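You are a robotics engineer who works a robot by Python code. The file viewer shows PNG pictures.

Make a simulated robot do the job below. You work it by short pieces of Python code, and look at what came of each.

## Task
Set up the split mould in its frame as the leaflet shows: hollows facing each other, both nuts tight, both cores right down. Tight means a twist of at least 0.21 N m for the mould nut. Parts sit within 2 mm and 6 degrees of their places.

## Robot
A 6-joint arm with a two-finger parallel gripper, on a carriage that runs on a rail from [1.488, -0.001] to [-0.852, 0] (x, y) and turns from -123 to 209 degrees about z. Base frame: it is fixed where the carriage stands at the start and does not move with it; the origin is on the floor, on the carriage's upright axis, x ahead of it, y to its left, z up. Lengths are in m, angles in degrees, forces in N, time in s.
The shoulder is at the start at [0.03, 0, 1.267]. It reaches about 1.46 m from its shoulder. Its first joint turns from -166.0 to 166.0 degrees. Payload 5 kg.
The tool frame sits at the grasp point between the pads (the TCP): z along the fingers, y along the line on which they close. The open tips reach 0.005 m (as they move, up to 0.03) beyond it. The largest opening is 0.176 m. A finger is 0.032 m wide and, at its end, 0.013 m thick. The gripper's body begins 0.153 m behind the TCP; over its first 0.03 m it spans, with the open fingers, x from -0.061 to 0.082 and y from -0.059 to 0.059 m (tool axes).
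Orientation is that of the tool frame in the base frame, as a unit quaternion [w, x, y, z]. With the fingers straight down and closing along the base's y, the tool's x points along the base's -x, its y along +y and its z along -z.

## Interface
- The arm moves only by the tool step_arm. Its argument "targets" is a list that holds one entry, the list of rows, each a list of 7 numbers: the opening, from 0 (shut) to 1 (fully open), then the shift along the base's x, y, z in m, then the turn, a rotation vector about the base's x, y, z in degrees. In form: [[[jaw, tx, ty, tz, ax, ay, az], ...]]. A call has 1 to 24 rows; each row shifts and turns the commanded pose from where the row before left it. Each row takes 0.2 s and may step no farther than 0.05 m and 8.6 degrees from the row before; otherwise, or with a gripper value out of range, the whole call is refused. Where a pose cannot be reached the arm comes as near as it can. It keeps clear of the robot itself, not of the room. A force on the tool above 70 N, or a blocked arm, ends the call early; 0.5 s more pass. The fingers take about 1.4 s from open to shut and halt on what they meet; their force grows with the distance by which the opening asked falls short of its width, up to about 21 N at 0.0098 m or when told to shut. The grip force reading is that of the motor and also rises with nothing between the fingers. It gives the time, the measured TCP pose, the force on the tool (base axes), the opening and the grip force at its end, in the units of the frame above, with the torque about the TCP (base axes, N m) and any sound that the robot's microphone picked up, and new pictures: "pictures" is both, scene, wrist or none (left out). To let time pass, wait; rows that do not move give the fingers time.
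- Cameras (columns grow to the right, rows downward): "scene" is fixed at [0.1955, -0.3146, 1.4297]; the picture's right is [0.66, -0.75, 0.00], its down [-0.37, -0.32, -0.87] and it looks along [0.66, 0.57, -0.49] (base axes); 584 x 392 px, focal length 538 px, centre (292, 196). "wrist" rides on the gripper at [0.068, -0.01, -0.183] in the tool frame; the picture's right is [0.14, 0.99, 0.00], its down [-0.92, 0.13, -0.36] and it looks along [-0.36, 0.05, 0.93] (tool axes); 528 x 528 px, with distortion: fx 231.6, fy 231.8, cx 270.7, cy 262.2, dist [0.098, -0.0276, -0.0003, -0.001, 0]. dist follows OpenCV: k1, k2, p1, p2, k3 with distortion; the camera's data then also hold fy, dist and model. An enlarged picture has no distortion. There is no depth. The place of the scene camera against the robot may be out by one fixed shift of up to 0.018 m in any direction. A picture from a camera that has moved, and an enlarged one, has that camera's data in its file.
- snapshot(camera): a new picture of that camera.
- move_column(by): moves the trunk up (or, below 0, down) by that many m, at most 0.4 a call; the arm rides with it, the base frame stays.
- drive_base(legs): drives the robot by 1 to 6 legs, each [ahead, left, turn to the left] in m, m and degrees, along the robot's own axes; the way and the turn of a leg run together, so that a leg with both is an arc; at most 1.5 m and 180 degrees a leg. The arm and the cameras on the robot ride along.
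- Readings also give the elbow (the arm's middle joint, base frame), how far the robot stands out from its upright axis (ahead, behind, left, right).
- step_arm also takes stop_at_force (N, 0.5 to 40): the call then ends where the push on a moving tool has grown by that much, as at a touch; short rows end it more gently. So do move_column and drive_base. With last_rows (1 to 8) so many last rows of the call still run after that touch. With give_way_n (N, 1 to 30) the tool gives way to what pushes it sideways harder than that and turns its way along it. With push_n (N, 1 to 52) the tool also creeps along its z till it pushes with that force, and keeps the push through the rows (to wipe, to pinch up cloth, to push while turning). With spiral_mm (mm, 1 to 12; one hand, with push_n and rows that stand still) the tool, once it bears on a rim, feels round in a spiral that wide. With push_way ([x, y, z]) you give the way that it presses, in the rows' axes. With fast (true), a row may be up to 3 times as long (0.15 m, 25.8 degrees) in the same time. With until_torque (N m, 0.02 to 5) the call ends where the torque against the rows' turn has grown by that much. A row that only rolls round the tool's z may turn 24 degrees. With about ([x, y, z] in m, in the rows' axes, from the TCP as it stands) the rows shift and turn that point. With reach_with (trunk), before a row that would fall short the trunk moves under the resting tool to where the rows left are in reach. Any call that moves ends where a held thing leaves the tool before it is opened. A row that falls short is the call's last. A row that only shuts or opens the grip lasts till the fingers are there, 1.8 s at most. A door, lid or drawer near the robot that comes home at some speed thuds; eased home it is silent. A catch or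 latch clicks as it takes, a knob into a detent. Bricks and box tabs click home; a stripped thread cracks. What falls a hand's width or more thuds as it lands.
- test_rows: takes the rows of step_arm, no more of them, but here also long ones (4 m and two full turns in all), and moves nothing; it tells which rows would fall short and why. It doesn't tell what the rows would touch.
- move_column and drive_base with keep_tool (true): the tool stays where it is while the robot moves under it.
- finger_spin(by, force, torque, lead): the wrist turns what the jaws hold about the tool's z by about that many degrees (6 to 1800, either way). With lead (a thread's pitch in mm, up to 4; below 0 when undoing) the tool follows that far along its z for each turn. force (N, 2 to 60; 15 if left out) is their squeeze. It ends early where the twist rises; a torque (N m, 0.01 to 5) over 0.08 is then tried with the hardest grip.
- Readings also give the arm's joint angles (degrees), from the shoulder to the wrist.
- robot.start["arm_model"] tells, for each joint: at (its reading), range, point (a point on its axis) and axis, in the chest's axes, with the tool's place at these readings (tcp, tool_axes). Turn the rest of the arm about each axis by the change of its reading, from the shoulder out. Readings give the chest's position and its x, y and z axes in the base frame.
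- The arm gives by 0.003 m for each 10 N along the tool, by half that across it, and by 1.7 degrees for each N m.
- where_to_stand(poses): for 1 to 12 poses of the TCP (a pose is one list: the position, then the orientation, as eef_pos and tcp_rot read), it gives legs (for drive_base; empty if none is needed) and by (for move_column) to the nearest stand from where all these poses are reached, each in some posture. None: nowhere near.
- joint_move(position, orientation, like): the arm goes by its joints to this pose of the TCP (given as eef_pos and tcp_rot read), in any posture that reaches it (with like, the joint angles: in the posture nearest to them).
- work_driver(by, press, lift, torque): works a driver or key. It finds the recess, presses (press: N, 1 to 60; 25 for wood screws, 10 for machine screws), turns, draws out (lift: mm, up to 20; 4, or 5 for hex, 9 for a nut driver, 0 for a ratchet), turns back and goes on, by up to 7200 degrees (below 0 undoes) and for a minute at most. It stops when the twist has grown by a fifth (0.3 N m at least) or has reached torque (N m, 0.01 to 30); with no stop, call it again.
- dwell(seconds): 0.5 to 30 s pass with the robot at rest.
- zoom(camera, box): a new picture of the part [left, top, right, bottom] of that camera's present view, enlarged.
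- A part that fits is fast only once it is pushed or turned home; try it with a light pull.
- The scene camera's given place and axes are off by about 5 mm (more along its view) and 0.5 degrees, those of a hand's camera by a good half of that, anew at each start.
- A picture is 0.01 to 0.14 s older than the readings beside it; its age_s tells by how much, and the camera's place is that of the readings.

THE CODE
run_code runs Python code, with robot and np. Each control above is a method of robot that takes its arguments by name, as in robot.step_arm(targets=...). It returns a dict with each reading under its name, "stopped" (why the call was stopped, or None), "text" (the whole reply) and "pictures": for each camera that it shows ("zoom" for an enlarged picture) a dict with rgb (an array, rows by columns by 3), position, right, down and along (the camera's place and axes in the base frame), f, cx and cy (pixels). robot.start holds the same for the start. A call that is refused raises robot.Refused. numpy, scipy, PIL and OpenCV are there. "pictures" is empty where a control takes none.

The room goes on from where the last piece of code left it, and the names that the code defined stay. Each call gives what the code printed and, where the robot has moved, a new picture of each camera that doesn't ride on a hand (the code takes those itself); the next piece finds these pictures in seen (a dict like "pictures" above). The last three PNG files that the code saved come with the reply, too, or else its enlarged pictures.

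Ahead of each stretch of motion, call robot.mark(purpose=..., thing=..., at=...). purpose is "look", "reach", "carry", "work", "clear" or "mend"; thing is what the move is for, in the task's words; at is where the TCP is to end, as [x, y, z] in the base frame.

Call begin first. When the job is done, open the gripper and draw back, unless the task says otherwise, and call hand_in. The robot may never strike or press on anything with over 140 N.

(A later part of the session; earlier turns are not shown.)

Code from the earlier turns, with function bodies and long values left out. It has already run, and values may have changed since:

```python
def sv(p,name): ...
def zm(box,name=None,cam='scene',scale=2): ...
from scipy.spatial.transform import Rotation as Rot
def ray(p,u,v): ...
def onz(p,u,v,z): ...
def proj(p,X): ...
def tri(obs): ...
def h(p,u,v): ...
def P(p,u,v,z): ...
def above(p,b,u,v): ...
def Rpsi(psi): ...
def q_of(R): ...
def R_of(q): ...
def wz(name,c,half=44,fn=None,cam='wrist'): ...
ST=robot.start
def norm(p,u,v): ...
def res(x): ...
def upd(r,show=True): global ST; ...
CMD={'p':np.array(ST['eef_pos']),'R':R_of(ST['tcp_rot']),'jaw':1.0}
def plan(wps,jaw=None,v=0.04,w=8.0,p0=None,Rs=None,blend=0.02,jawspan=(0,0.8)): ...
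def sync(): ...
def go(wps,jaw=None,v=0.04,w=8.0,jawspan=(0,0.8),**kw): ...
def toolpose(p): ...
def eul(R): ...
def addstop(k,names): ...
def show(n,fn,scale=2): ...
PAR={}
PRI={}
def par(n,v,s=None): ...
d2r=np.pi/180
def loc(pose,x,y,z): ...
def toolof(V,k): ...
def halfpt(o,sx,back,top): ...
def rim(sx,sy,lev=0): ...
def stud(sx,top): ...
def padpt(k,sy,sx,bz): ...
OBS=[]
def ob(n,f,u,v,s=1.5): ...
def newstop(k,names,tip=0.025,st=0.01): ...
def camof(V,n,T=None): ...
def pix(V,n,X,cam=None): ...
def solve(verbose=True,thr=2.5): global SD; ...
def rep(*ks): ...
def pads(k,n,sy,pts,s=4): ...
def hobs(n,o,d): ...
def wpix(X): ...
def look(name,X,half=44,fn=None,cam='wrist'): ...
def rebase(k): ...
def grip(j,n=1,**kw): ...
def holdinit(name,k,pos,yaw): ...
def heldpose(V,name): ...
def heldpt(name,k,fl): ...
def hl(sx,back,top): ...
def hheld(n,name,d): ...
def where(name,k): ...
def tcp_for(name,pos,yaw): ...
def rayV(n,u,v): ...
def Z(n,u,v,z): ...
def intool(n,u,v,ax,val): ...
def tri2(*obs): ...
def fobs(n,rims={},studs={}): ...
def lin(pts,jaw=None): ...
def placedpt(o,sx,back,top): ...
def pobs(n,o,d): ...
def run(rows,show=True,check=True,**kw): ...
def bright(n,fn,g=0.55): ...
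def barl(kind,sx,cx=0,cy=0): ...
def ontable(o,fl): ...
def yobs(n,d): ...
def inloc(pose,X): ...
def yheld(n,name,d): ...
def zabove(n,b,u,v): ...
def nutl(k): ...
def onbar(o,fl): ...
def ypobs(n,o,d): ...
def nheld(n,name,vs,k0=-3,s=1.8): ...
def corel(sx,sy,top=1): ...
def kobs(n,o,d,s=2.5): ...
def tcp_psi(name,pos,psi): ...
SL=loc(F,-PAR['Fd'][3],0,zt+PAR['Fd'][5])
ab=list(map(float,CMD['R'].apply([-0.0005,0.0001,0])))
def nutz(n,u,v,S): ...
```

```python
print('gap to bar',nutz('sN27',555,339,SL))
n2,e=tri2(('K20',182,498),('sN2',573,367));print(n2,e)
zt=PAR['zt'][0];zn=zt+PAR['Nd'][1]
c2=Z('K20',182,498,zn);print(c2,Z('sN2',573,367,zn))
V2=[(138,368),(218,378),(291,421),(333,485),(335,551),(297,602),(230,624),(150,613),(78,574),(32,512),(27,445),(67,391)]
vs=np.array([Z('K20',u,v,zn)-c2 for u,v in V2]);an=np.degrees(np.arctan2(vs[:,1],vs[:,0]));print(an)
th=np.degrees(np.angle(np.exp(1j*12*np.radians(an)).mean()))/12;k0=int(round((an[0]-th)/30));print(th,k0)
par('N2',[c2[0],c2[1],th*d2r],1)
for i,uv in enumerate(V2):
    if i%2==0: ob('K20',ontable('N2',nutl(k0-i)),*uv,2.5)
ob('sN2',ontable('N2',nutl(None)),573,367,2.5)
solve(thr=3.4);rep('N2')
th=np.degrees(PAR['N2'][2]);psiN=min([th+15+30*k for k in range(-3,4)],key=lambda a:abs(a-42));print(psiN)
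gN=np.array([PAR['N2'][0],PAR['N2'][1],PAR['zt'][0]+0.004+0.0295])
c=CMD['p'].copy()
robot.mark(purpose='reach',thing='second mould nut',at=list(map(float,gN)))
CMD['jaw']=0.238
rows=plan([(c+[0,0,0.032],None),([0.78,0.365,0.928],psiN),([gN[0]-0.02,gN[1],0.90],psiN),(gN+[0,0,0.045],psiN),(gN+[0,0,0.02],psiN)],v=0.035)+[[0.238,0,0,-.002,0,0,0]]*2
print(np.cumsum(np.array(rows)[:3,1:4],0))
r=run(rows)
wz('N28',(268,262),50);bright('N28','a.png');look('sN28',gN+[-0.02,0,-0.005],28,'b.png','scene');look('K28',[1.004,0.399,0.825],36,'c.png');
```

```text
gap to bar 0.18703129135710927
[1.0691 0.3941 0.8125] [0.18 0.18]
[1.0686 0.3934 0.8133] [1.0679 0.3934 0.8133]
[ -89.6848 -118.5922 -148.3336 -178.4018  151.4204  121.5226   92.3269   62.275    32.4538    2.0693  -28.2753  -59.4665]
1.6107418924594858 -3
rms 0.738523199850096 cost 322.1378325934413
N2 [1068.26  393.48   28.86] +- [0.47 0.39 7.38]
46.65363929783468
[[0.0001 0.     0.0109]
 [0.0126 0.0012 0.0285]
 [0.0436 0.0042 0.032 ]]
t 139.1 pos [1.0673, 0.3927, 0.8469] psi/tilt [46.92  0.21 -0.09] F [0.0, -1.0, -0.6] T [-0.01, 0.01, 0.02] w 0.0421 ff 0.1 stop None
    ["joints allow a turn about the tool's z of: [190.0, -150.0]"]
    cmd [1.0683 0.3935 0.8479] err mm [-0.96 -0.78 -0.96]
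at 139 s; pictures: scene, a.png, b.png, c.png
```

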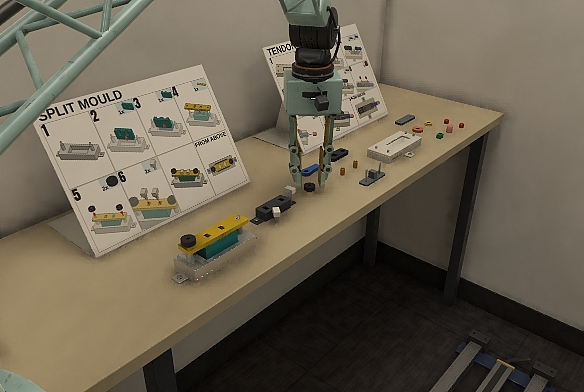

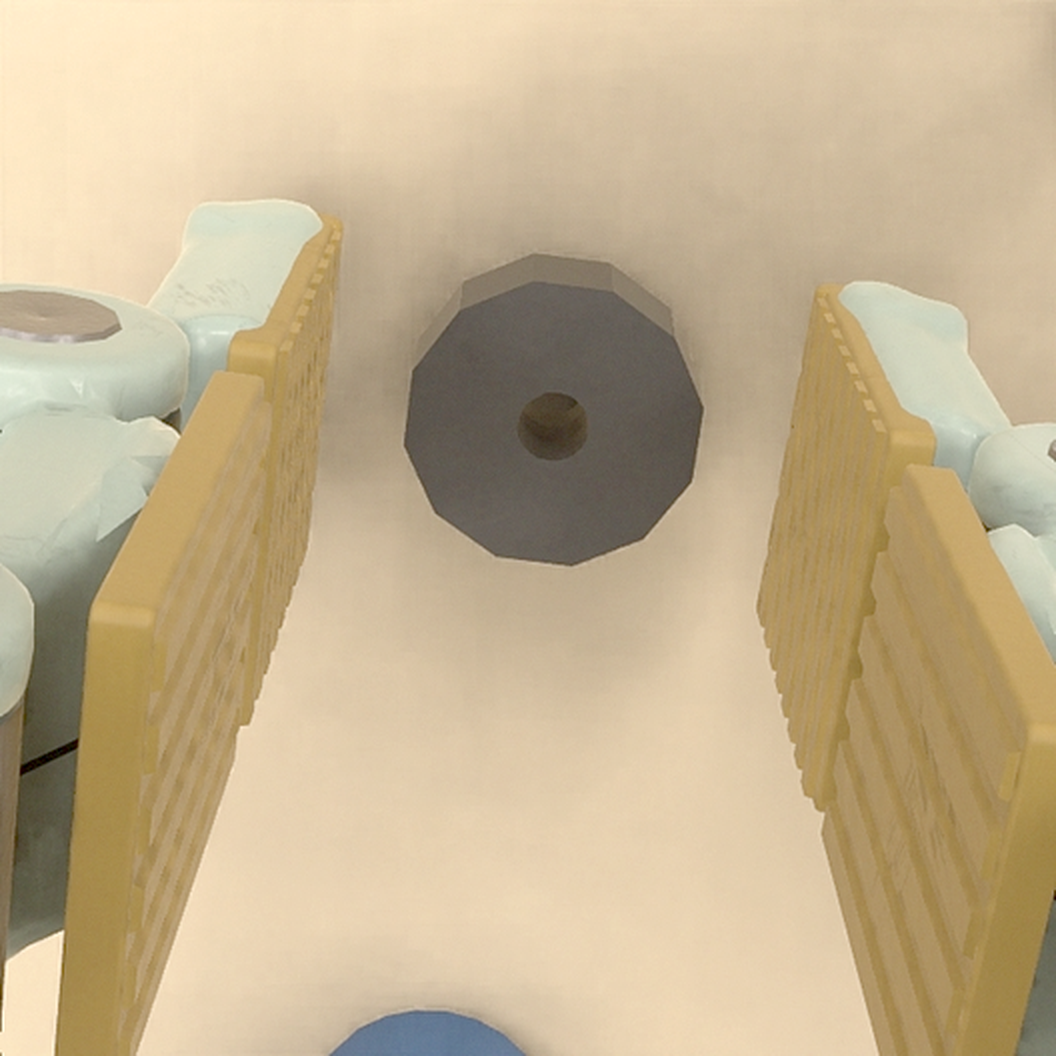

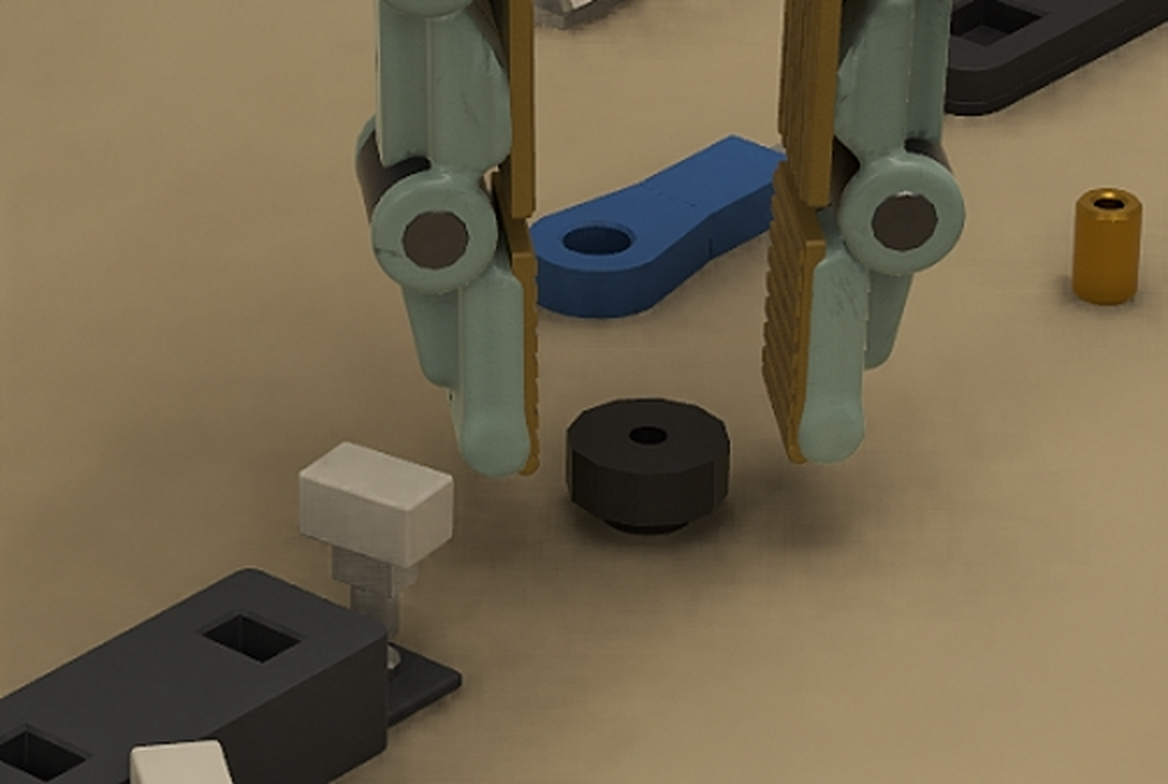

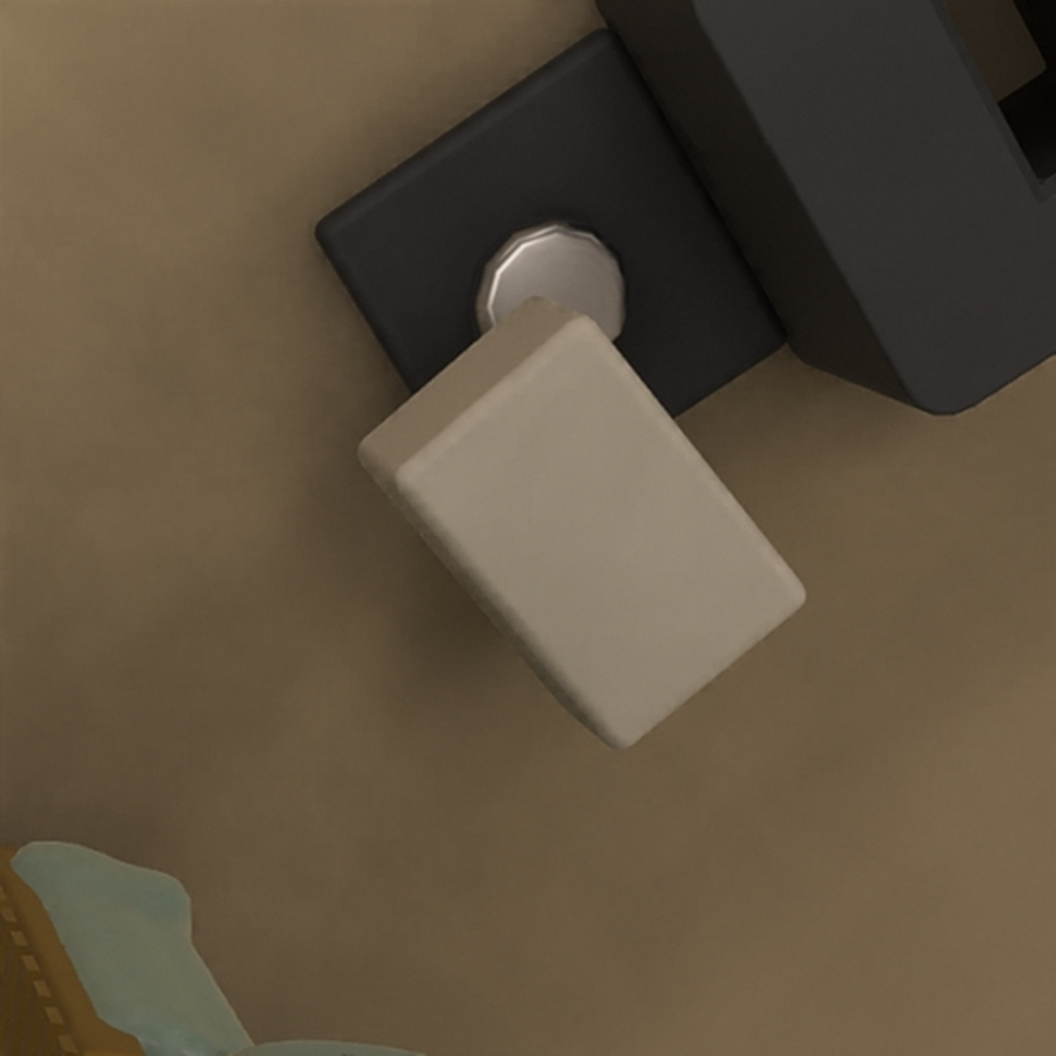

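```python
newstop(28,['N28','sN28','K28'],.030)
for i,uv in enumerate([(533,280),(612,290),(674,337),(704,408),(693,482),(645,539),(573,567),(496,557),(436,514),(404,446),(412,372),(459,311)]):
    if i%2==0 or i in(3,9): ob('N28',ontable('N2',nutl(-4-i)),*uv,1.8)
ob('sN28',ontable('N2',nutl(None)),648,435)
par('K2',[1.0043,.3994,5*d2r],1)
kobs('K28','K2',{(-1,-1):(585,318),(-1,1):(808,597),(1,1):(624,750),(1,-1):(397,478)},4)
kobs('sN28','K2',{(-1,1):(299,470),(-1,-1):(408,507),(1,-1):(454,477),(1,1):(346,441),(-1,-1,0):(408,568),(1,-1,0):(453,535)},2)
pads(28,'N28',-1,[(343,222)],3.5);pads(28,'N28',1,[(817,285),(756,609)],3.5)
solve(thr=3.4);rep('N2','K2','Kd');t,R=toolof(PAR,28);print(t,eul(R),'nut in tool',R.inv().apply(np.r_[PAR['N2'][:2],PAR['zt'][0]+.01]-t)*1000)
def rebase2(k,f=0.6):
    t,R=toolof(PAR,k);d=t-CMD['p'];w=(R*CMD['R'].inv()).as_rotvec();print('offset mm',np.round(d*1000,2),'deg',np.round(np.degrees(w),2))
    CMD['p']=CMD['p']+f*d;CMD['R']=Rot.from_rotvec(f*w)*CMD['R']
rebase2(28,0.8)
gN=np.array([PAR['N2'][0],PAR['N2'][1],PAR['zt'][0]+0.004+0.0295]);psiN=np.degrees(PAR['N2'][2])+45
r=run(lin([(gN+[0,0,0.005],Rpsi(psiN),2),(gN,Rpsi(psiN),2)],jaw=0.2)+[[0.05,0,0,0,0,0,0]])
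wz('N29',(268,262),50);bright('N29','a.png');look('sN29',gN+[-0.02,0,-0.005],28,'b.png','scene');
```

```text
rms 0.7982922427937242 cost 371.28641255033176
  big 498 sN28 (299, 470) [-1.2056  9.8592]
  big 499 sN28 (408, 507) [-0.7254  8.5663]
  big 501 sN28 (346, 441) [-2.1764  6.8101]
N2 [1068.73  394.05   41.6 ] +- [0.37 0.31 4.03]
K2 [1001.32  397.22  130.56] +- [0.34 0.3  8.69]
Kd [ 6.74 10.78 31.29 21.5 ] +- [0.07 0.08 0.33 0.42]
[1.0677 0.3929 0.846 ] [46.8411  0.1378 -0.1338] nut in tool [-1.692   0.0545 37.6137]
offset mm [-0.56 -0.61 -1.91] deg [-0.13  0.14  0.19]
t 140.4 pos [1.07, 0.3939, 0.8312] psi/tilt [47.39 -0.15 -0.06] F [-0.4, -0.2, 0.6] T [-0.04, 0.03, 0.02] w 0.0276 ff 21.0 stop None
    ["joints allow a turn about the tool's z of: [190.0, -150.0]"]
    cmd [1.0687 0.3941 0.8318] err mm [ 1.27 -0.15 -0.63]
at 140 s; pictures: scene, a.png, b.png
```

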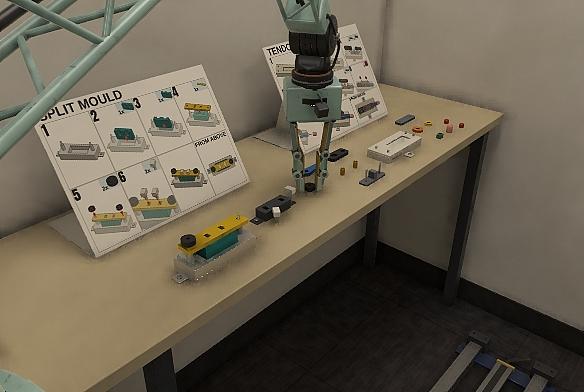

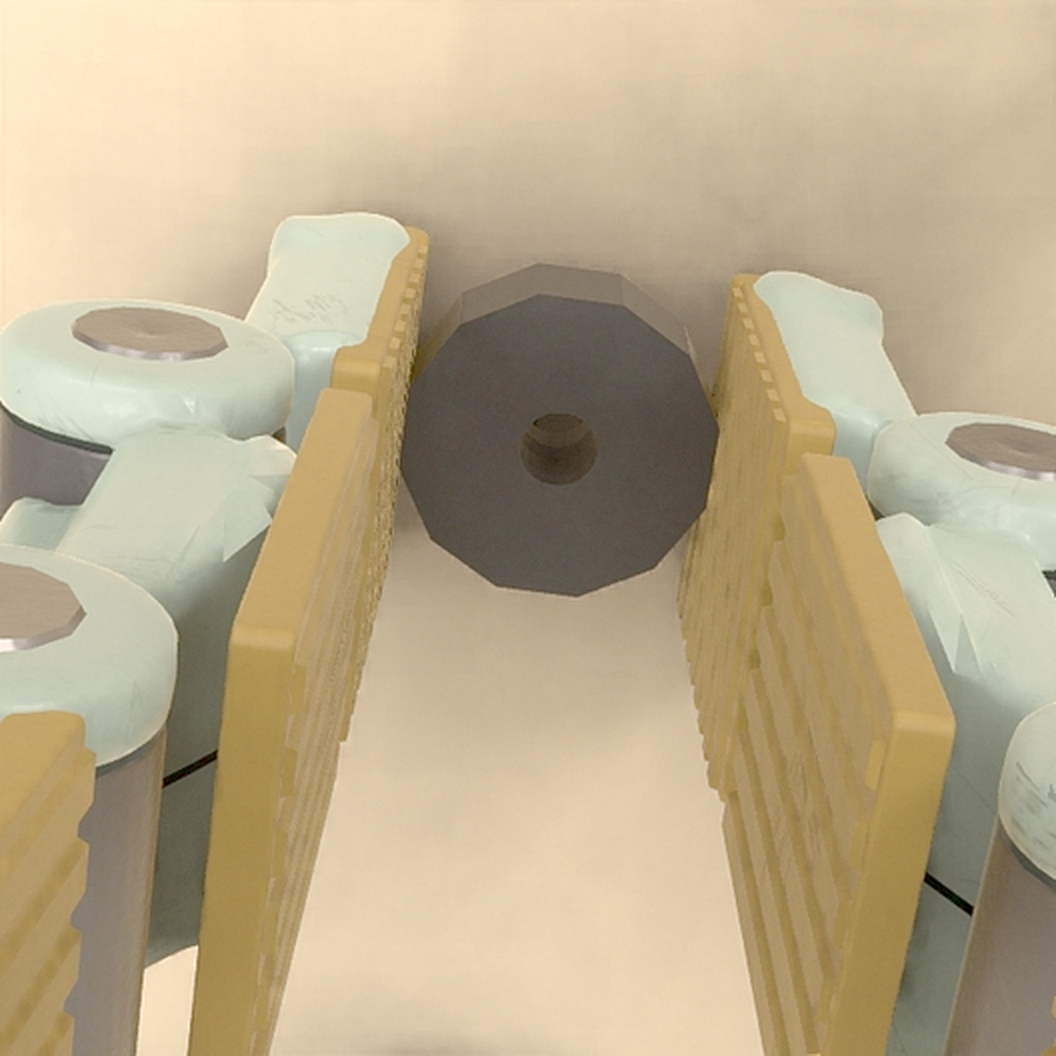

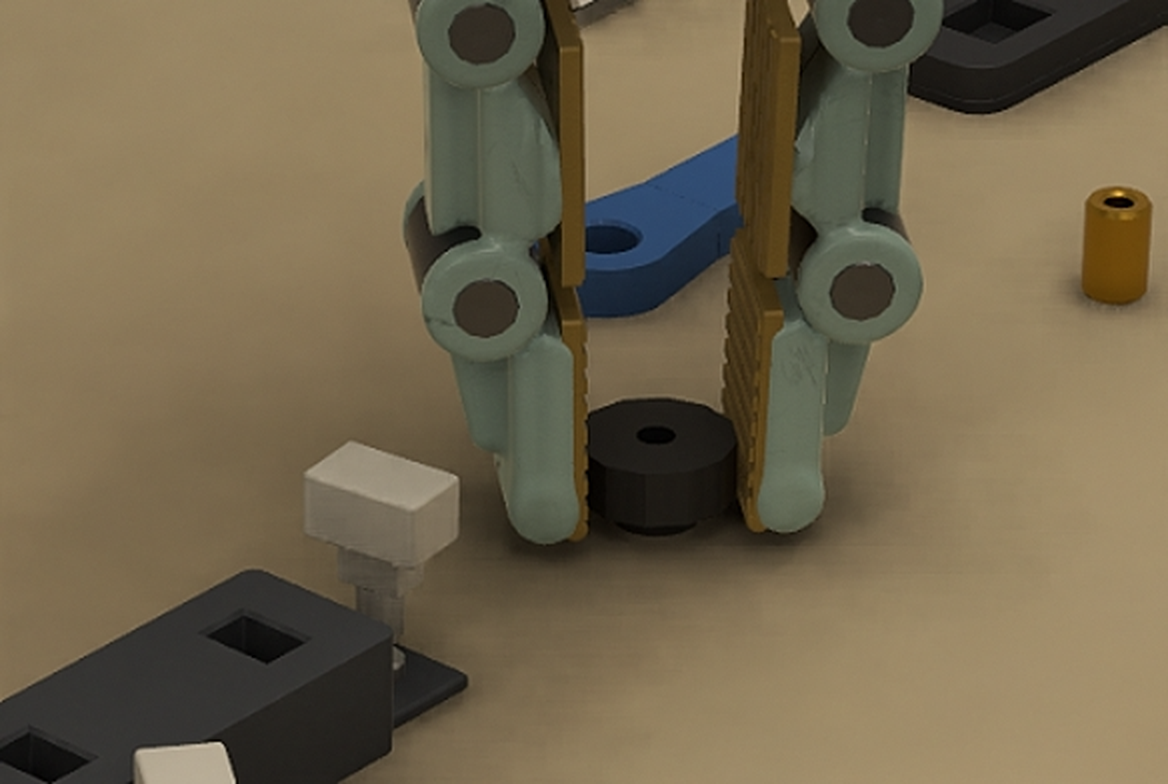

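```python
OBS[:]=[o for o in OBS if not(o[0]=='K28' or (o[0]=='sN28' and o[2]<500))]
par('K2z',[0.002],.005)
def k2pt(fl):
    def f(V,T):
        q=fl(V);return loc(V['K2'],q[0],q[1],V['zt'][0]+V['K2z'][0]+q[2])
    return f
def k2obs(n,d,s):
    for k,uv in d.items(): ob(n,k2pt(corel(*k)),*uv,s)
k2obs('K28',{(-1,-1):(585,318),(-1,1):(808,597),(1,1):(624,750),(1,-1):(397,478)},4)
k2obs('sN28',{(-1,1):(299,470),(-1,-1):(408,507),(1,-1):(454,477),(1,1):(346,441),(-1,-1,0):(408,568),(1,-1,0):(453,535)},2)
newstop(29,['N29','sN29'],.0297)
holdinit('hN2',29,[PAR['N2'][0],PAR['N2'][1],PAR['zt'][0]],PAR['N2'][2]);PRI['hN2']=(PRI['hN2'][0],np.array([.004,.004,.05,.01,.01,.001]))
nheld('N29','hN2',[(541,293),(623,303),(689,354),None,None,(655,567),(579,597),(497,586),(433,540),(400,468),None,(461,324)],k0=-4)
ob('N29',heldpt('hN2',29,nutl(None)),559,449);ob('sN29',heldpt('hN2',29,nutl(None)),656,435,2)
solve(thr=3.4);rep('hN2','K2','K2z','Kd','zt');where('hN2',29);print((toolof(PAR,29)[0]-CMD['p'])*1000)
zt=PAR['zt'][0];F=PAR['F'];SR=loc(F,PAR['Fd'][3],0,zt+PAR['Fd'][5])
p1,R1=tcp_psi('hN2',SR+[0,0,0.003],77.5);print(p1)
robot.mark(purpose='carry',thing='second mould nut',at=list(map(float,p1-[0,0,0.005])))
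c=CMD['p'].copy()
rows=[[0.05,0,0,.003,0,0,0]]+plan([(c+[0,0,0.048],None),([1.01,0.387,p1[2]+0.012],56),([0.84,0.36,p1[2]+0.016],R1),(p1+[0,0,0.012],R1),(p1+[0,0,0.003],R1)],v=0.028,w=6,p0=c+[0,0,.003])+[[0.05,0,0,-.0015,0,0,0]]*2
print(np.cumsum(np.array(rows)[:4,1:4],0))
r=run(rows)
wz('N30',(311,262),100,'a.png');look('sN30',SR,26,'b.png','scene');wz('O30',(268,262),50);bright('O30','c.png')
```

```text
rms 0.7272698370895213 cost 340.5718427051693
hN2 [ 0.62  0.07 -5.04  1.2   0.2  33.31] +- [3.96 3.9  4.09 0.23 0.12 0.62]
K2 [1000.75  396.29  128.17] +- [0.31 0.31 7.89]
K2z [3.21] +- [0.34]
Kd [ 6.72 10.77 30.33 19.16] +- [0.06 0.07 0.32 0.46]
zt [798.41] +- [0.46]
tool [1.0687 0.3939 0.832 ] [47.3631 -0.1642  0.0722] | obj [1067.81  393.15  798.64] yaw 2.65 up [-0.04 -0.1 ]
[-0.0538 -0.1955  0.1219]
[0.8004 0.356  0.9027]
[[ 0.      0.      0.003 ]
 [ 0.      0.      0.0115]
 [-0.001  -0.0001  0.0343]
 [-0.0128 -0.0015  0.0546]]
t 144.1 pos [0.801, 0.3557, 0.9034] psi/tilt [76.93 -0.02  0.16] F [0.2, -1.0, -0.2] T [-0.01, 0.0, -0.03] w 0.0276 ff 20.3 stop None
    ["joints allow a turn about the tool's z of: [220.0, -120.0]"]
    cmd [0.8004 0.356  0.9027] err mm [ 0.56 -0.3   0.7 ]
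at 144 s; pictures: scene, a.png, b.png, c.png
```

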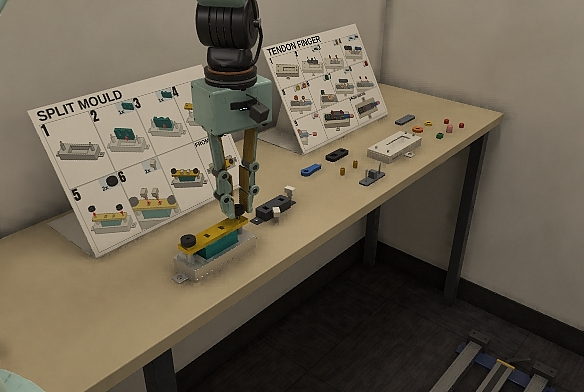

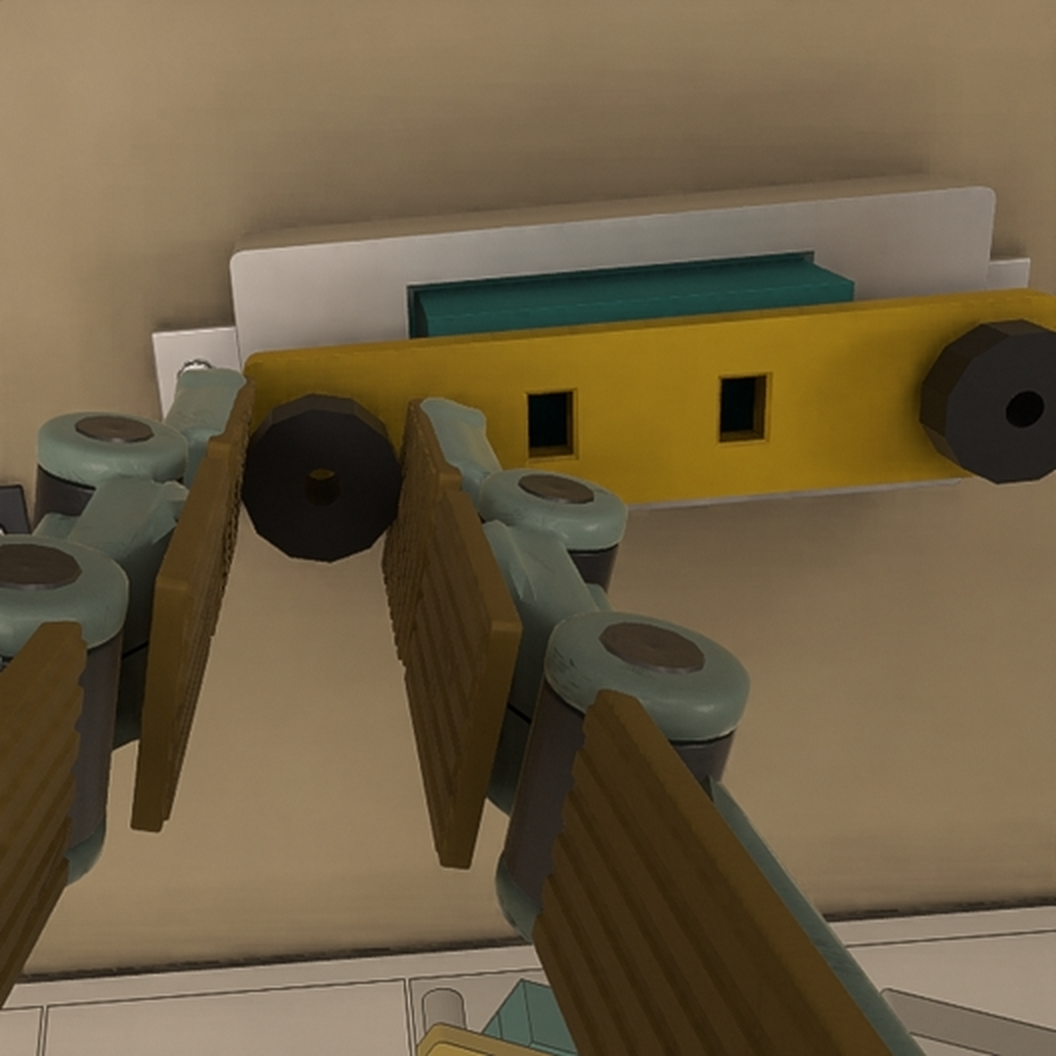

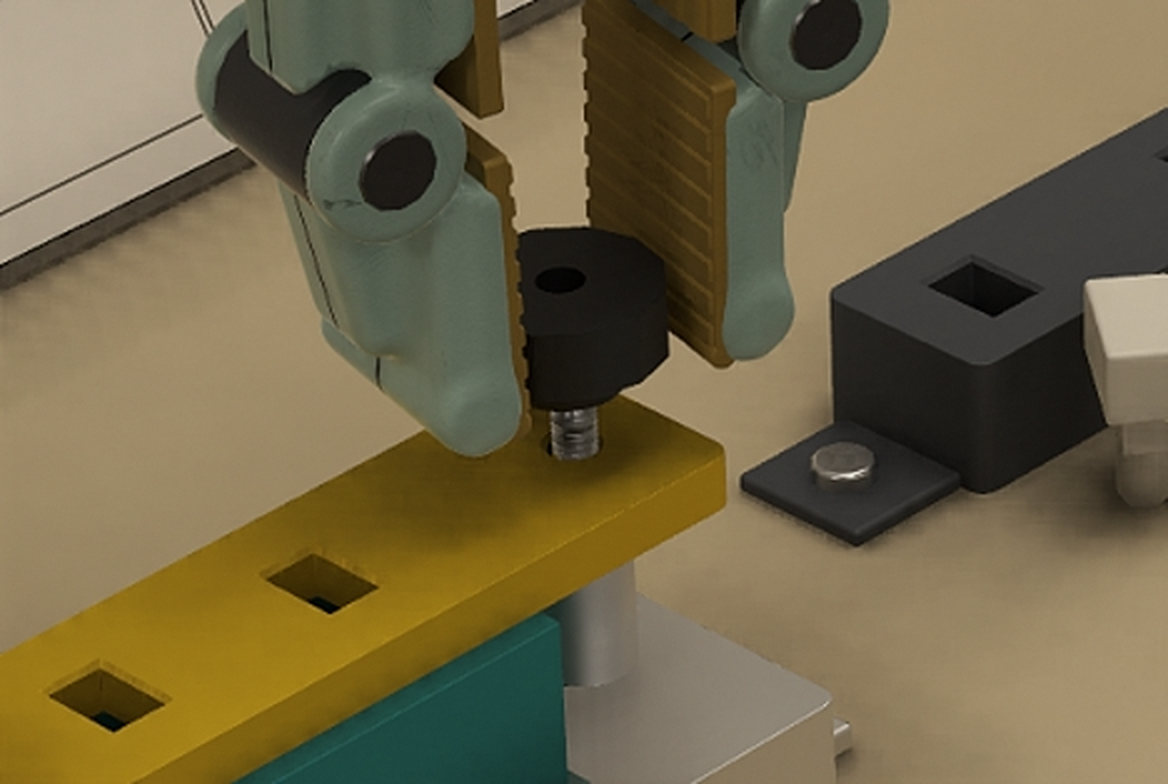

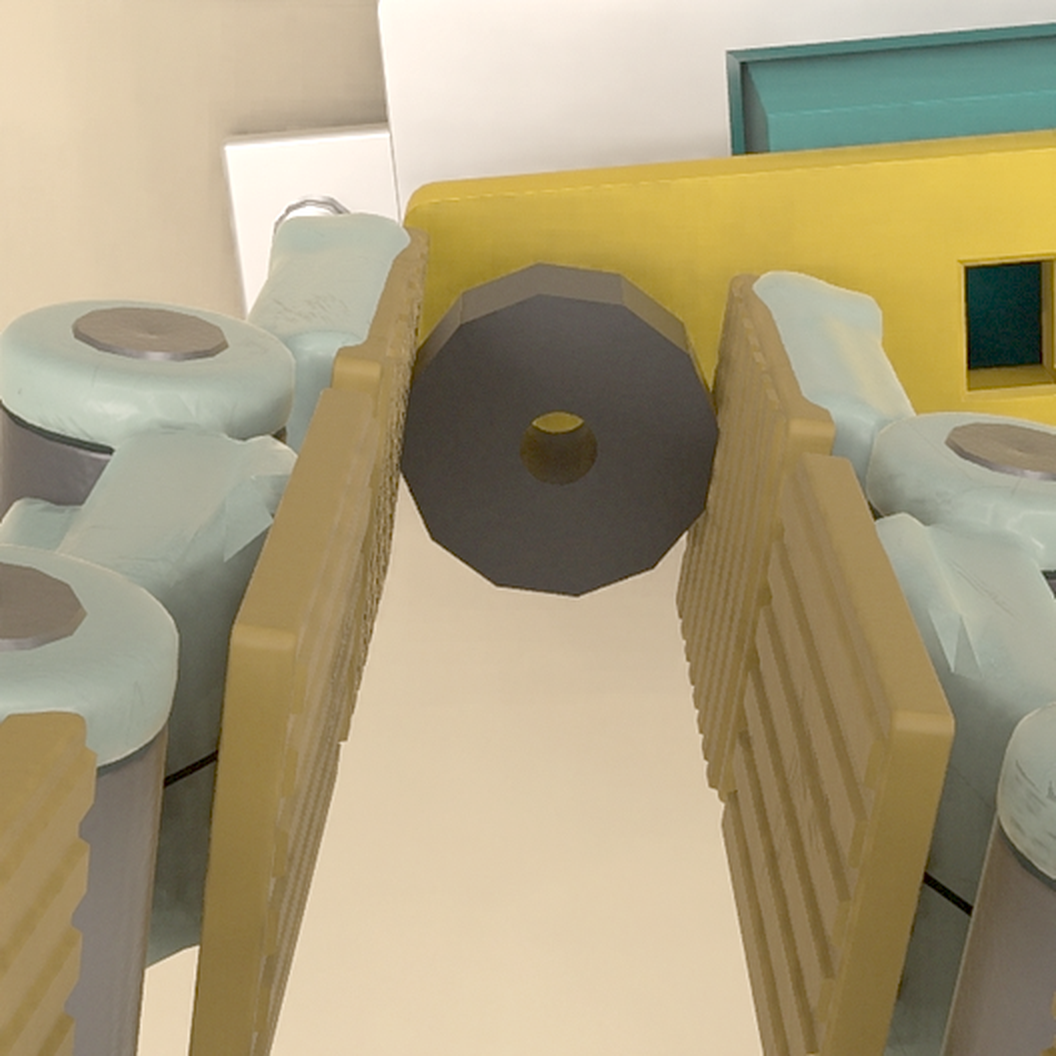

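```python
newstop(30,['N30','sN30','O30'],.0297)
nheld('O30','hN2',[(541,293),None,(689,354),None,None,None,(579,597),None,(433,540),None,None,(461,324)],k0=-4)
ob('sN30',heldpt('hN2',30,nutl(None)),560,280,2)
fobs('N30',{(1,-1):(406,285),(-1,-1):(815,251)});fobs('O30',{(1,-1):(726,50)})
pobs('N30','Ap',{(-1,1,1):(854,281)});pobs('O30','Ap',{(1,1,1):(766,116)})
ypobs('N30','Yp',{('r',1,1,-1):(525,391),('r',1,-1,-1):(578,387),('r',1,-1,1):(579,458),('r',1,1,1):(526,461),('r',-1,1,-1):(719,376),('r',-1,-1,-1):(773,372),('r',-1,-1,1):(769,442),('r',-1,1,1):(717,446)})
ypobs('sN30','Yp',{('r',1,-1,1):(258,576),('r',1,1,1):(313,546),('r',1,1,-1):(386,585),('r',1,-1,-1):(331,616),('r',-1,1,1):(99,659),('r',-1,1,-1):(173,702),('r',-1,-1,-1):(115,733),('r',-1,-1,1):(42,692)})
solve(thr=3.4);rep('hN2','F','Yp');p,Ro=where('hN2',30)
zt=PAR['zt'][0];F=PAR['F'];SR=loc(F,PAR['Fd'][3],0,zt+PAR['Fd'][5]);off=p-SR;print('off',off*1000,(toolof(PAR,30)[0]-CMD['p'])*1000)
assert np.abs(off[:2]).max()<0.0015
c=CMD['p']-np.r_[off[:2]*0.8,0]
r=run(lin([(c+[0,0,-0.003],None,2),(c+[0,0,-0.009],None,6)]),stop_at_force=3)
look('sN31',SR,26,'b.png','scene');wz('O31',(268,262),50);bright('O31','c.png')
```

```text
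rms 0.7279384063757309 cost 357.8583712624952
hN2 [ 0.91 -0.62 -4.46  1.04  0.24 33.68] +- [3.96 3.86 3.3  0.17 0.11 0.54]
F [737.97 354.84   0.22] +- [0.14 0.14 0.84]
Yp [737.95 355.45  -0.56] +- [0.15 0.15 2.39]
tool [0.7998 0.3562 0.9033] [76.9892 -0.0135  0.2006] | obj [799.36 355.38 869.61] yaw 32.24 up [ 0.09 -0.2 ]
off [-0.6594  0.5281  3.2035] [-0.6119  0.2267  0.6058]
t 145.7 pos [0.7997, 0.3555, 0.8993] psi/tilt [76.93  0.16  0.02] F [-3.7, 0.5, -2.6] T [-0.06, 0.07, -0.03] w 0.0276 ff 20.5 stop stopped in row 5: the force on the tool changed by as much as was asked; the commanded pose now lies on the row's line, as far along as the tool got
    ["joints allow a turn about the tool's z of: [220.0, -120.0]", "stopped in row 5: the force on the tool changed by as much as was asked; the commanded pose now lies on the row's line, as far along as the tool got"]
    cmd [0.7997 0.3555 0.8993] err mm [0. 0. 0.]
at 146 s; pictures: scene, b.png, c.png
```

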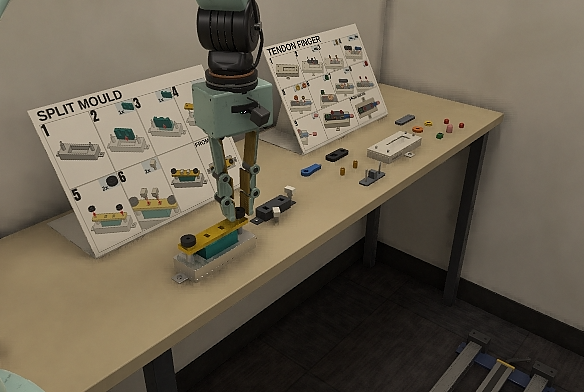

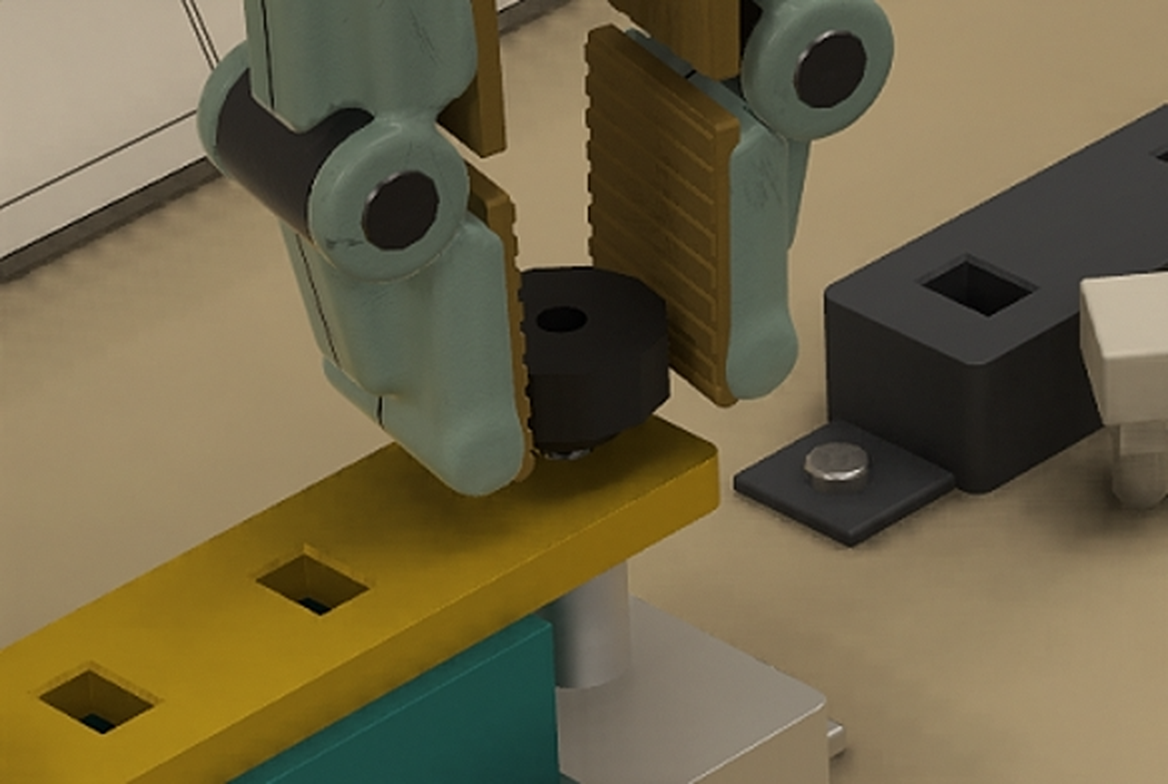

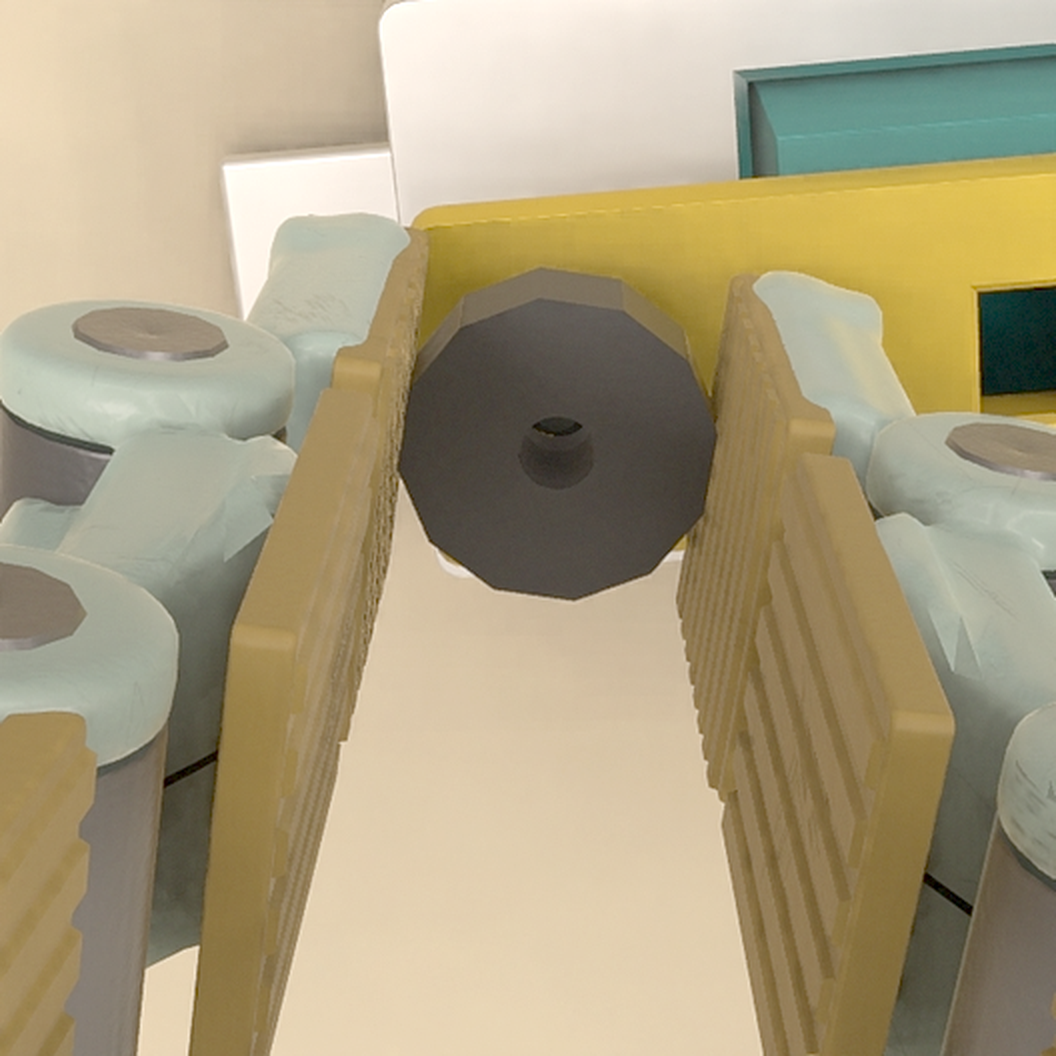

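```python
print('gap to bar',nutz('sN31',562,319,SR))
robot.mark(purpose='work',thing='second mould nut',at=[float(SR[0]),float(SR[1]),0.895])
ab=list(map(float,CMD['R'].apply([0.0006,0.0001,0])))
r=run([[0.05,-0.0005,0,-0.0006,0,0,-8]]+[[0.05,0,0,0,0,0,-21.5]]*8,check=False,push_n=3,about=ab,until_torque=0.2)
look('sN32',SR,26,'b.png','scene');wz('O32',(268,262),50);bright('O32','c.png')
```

```text
gap to bar 4.358115647375871
t 149.2 pos [0.8008, 0.3536, 0.8983] psi/tilt [-102.5     0.11    0.5 ] F [-5.3, 4.0, 2.1] T [0.45, 0.05, 0.05] w 0.0276 ff 20.8 stop None
    ["joints allow a turn about the tool's z of: [40.0, -300.0]"]
    cmd [0.8008 0.3536 0.8983] err mm [0. 0. 0.]
at 149 s; pictures: scene, b.png, c.png
```

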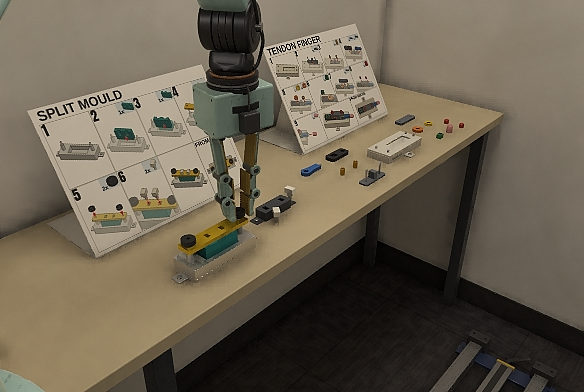

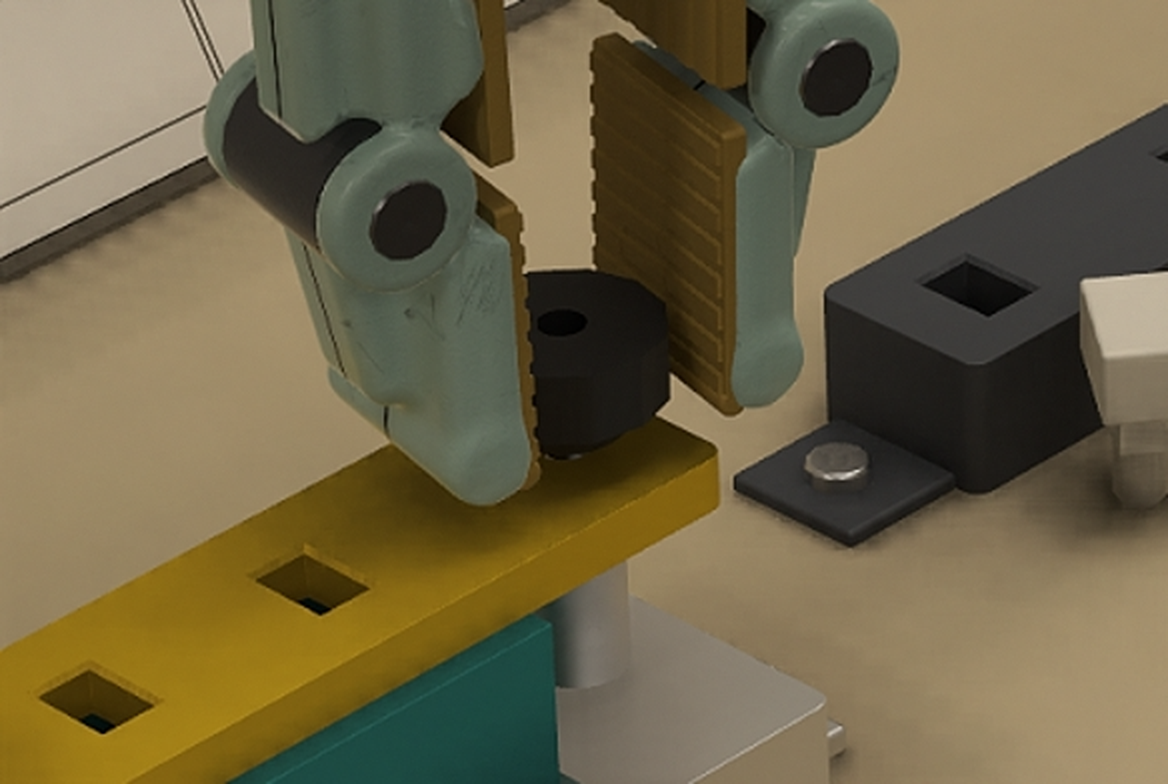

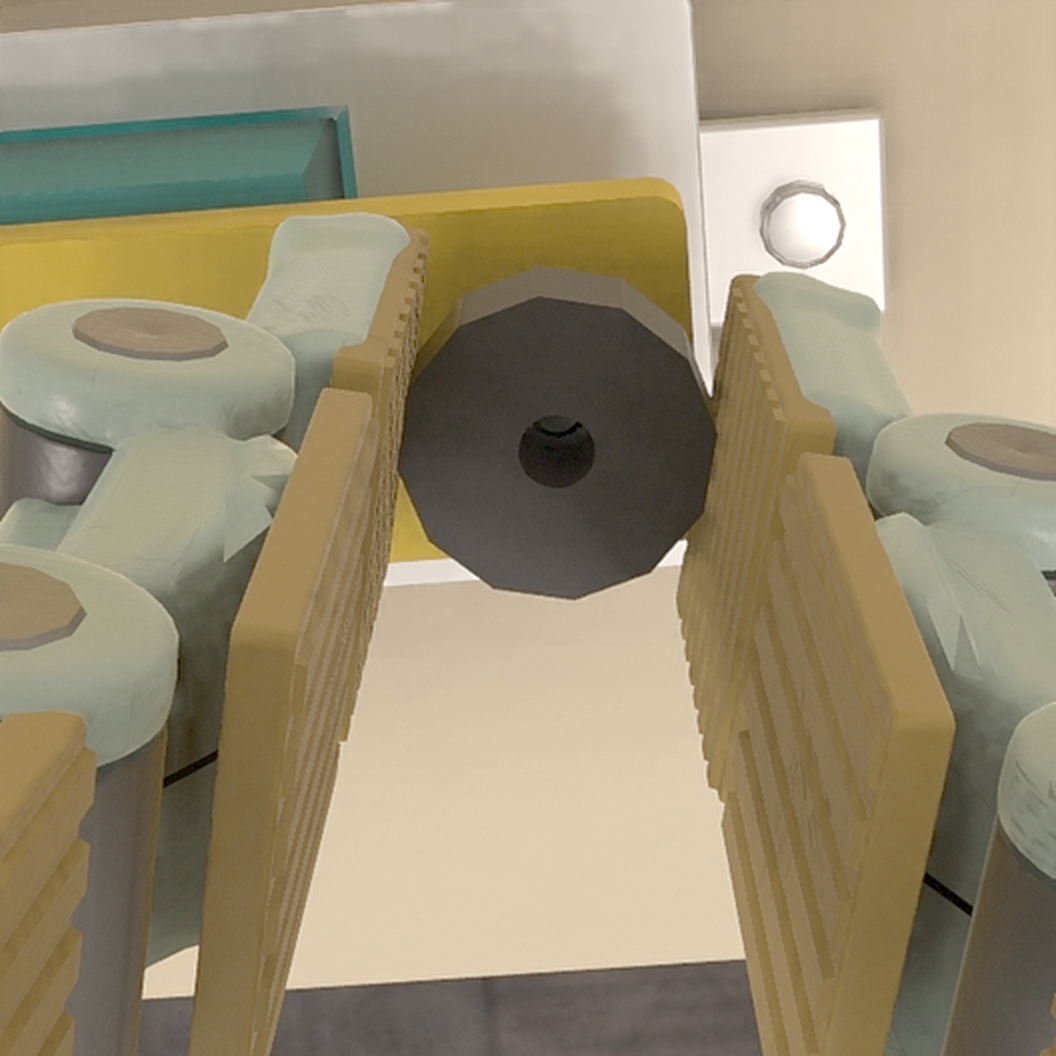

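```python
print('gap to bar',nutz('sN32',562,322,SR))
r=run([[0.05,-0.0007,0.0010,-0.0002,0,0,0]],check=False)
r=upd(robot.finger_spin(by=1800,lead=1.0,torque=0.3));sync()
look('sN33',SR,26,'b.png','scene');wz('O33',(268,262),50);bright('O33','c.png')
```

```text
gap to bar 3.9089676908274917
t 149.6 pos [0.8008, 0.3539, 0.8983] psi/tilt [-102.66    0.02   -0.16] F [0.0, -0.5, 2.0] T [0.06, 0.08, 0.0] w 0.0276 ff 20.6 stop None
    ["joints allow a turn about the tool's z of: [40.0, -300.0]"]
    cmd [0.8001 0.3546 0.8981] err mm [ 0.7 -0.7  0.2]
t 207.2 pos [0.7996, 0.3544, 0.8928] psi/tilt [-123.28    0.16    0.05] F [-0.5, 0.4, 0.2] T [0.0, -0.04, -0.02] w 0.0416 ff 0.0 stop None
    ['mean force: [-0.21, -0.16, -0.2]', 'fingers rolled: 1280.0', 'strokes: 8']
at 207 s; pictures: scene, b.png, c.png
```

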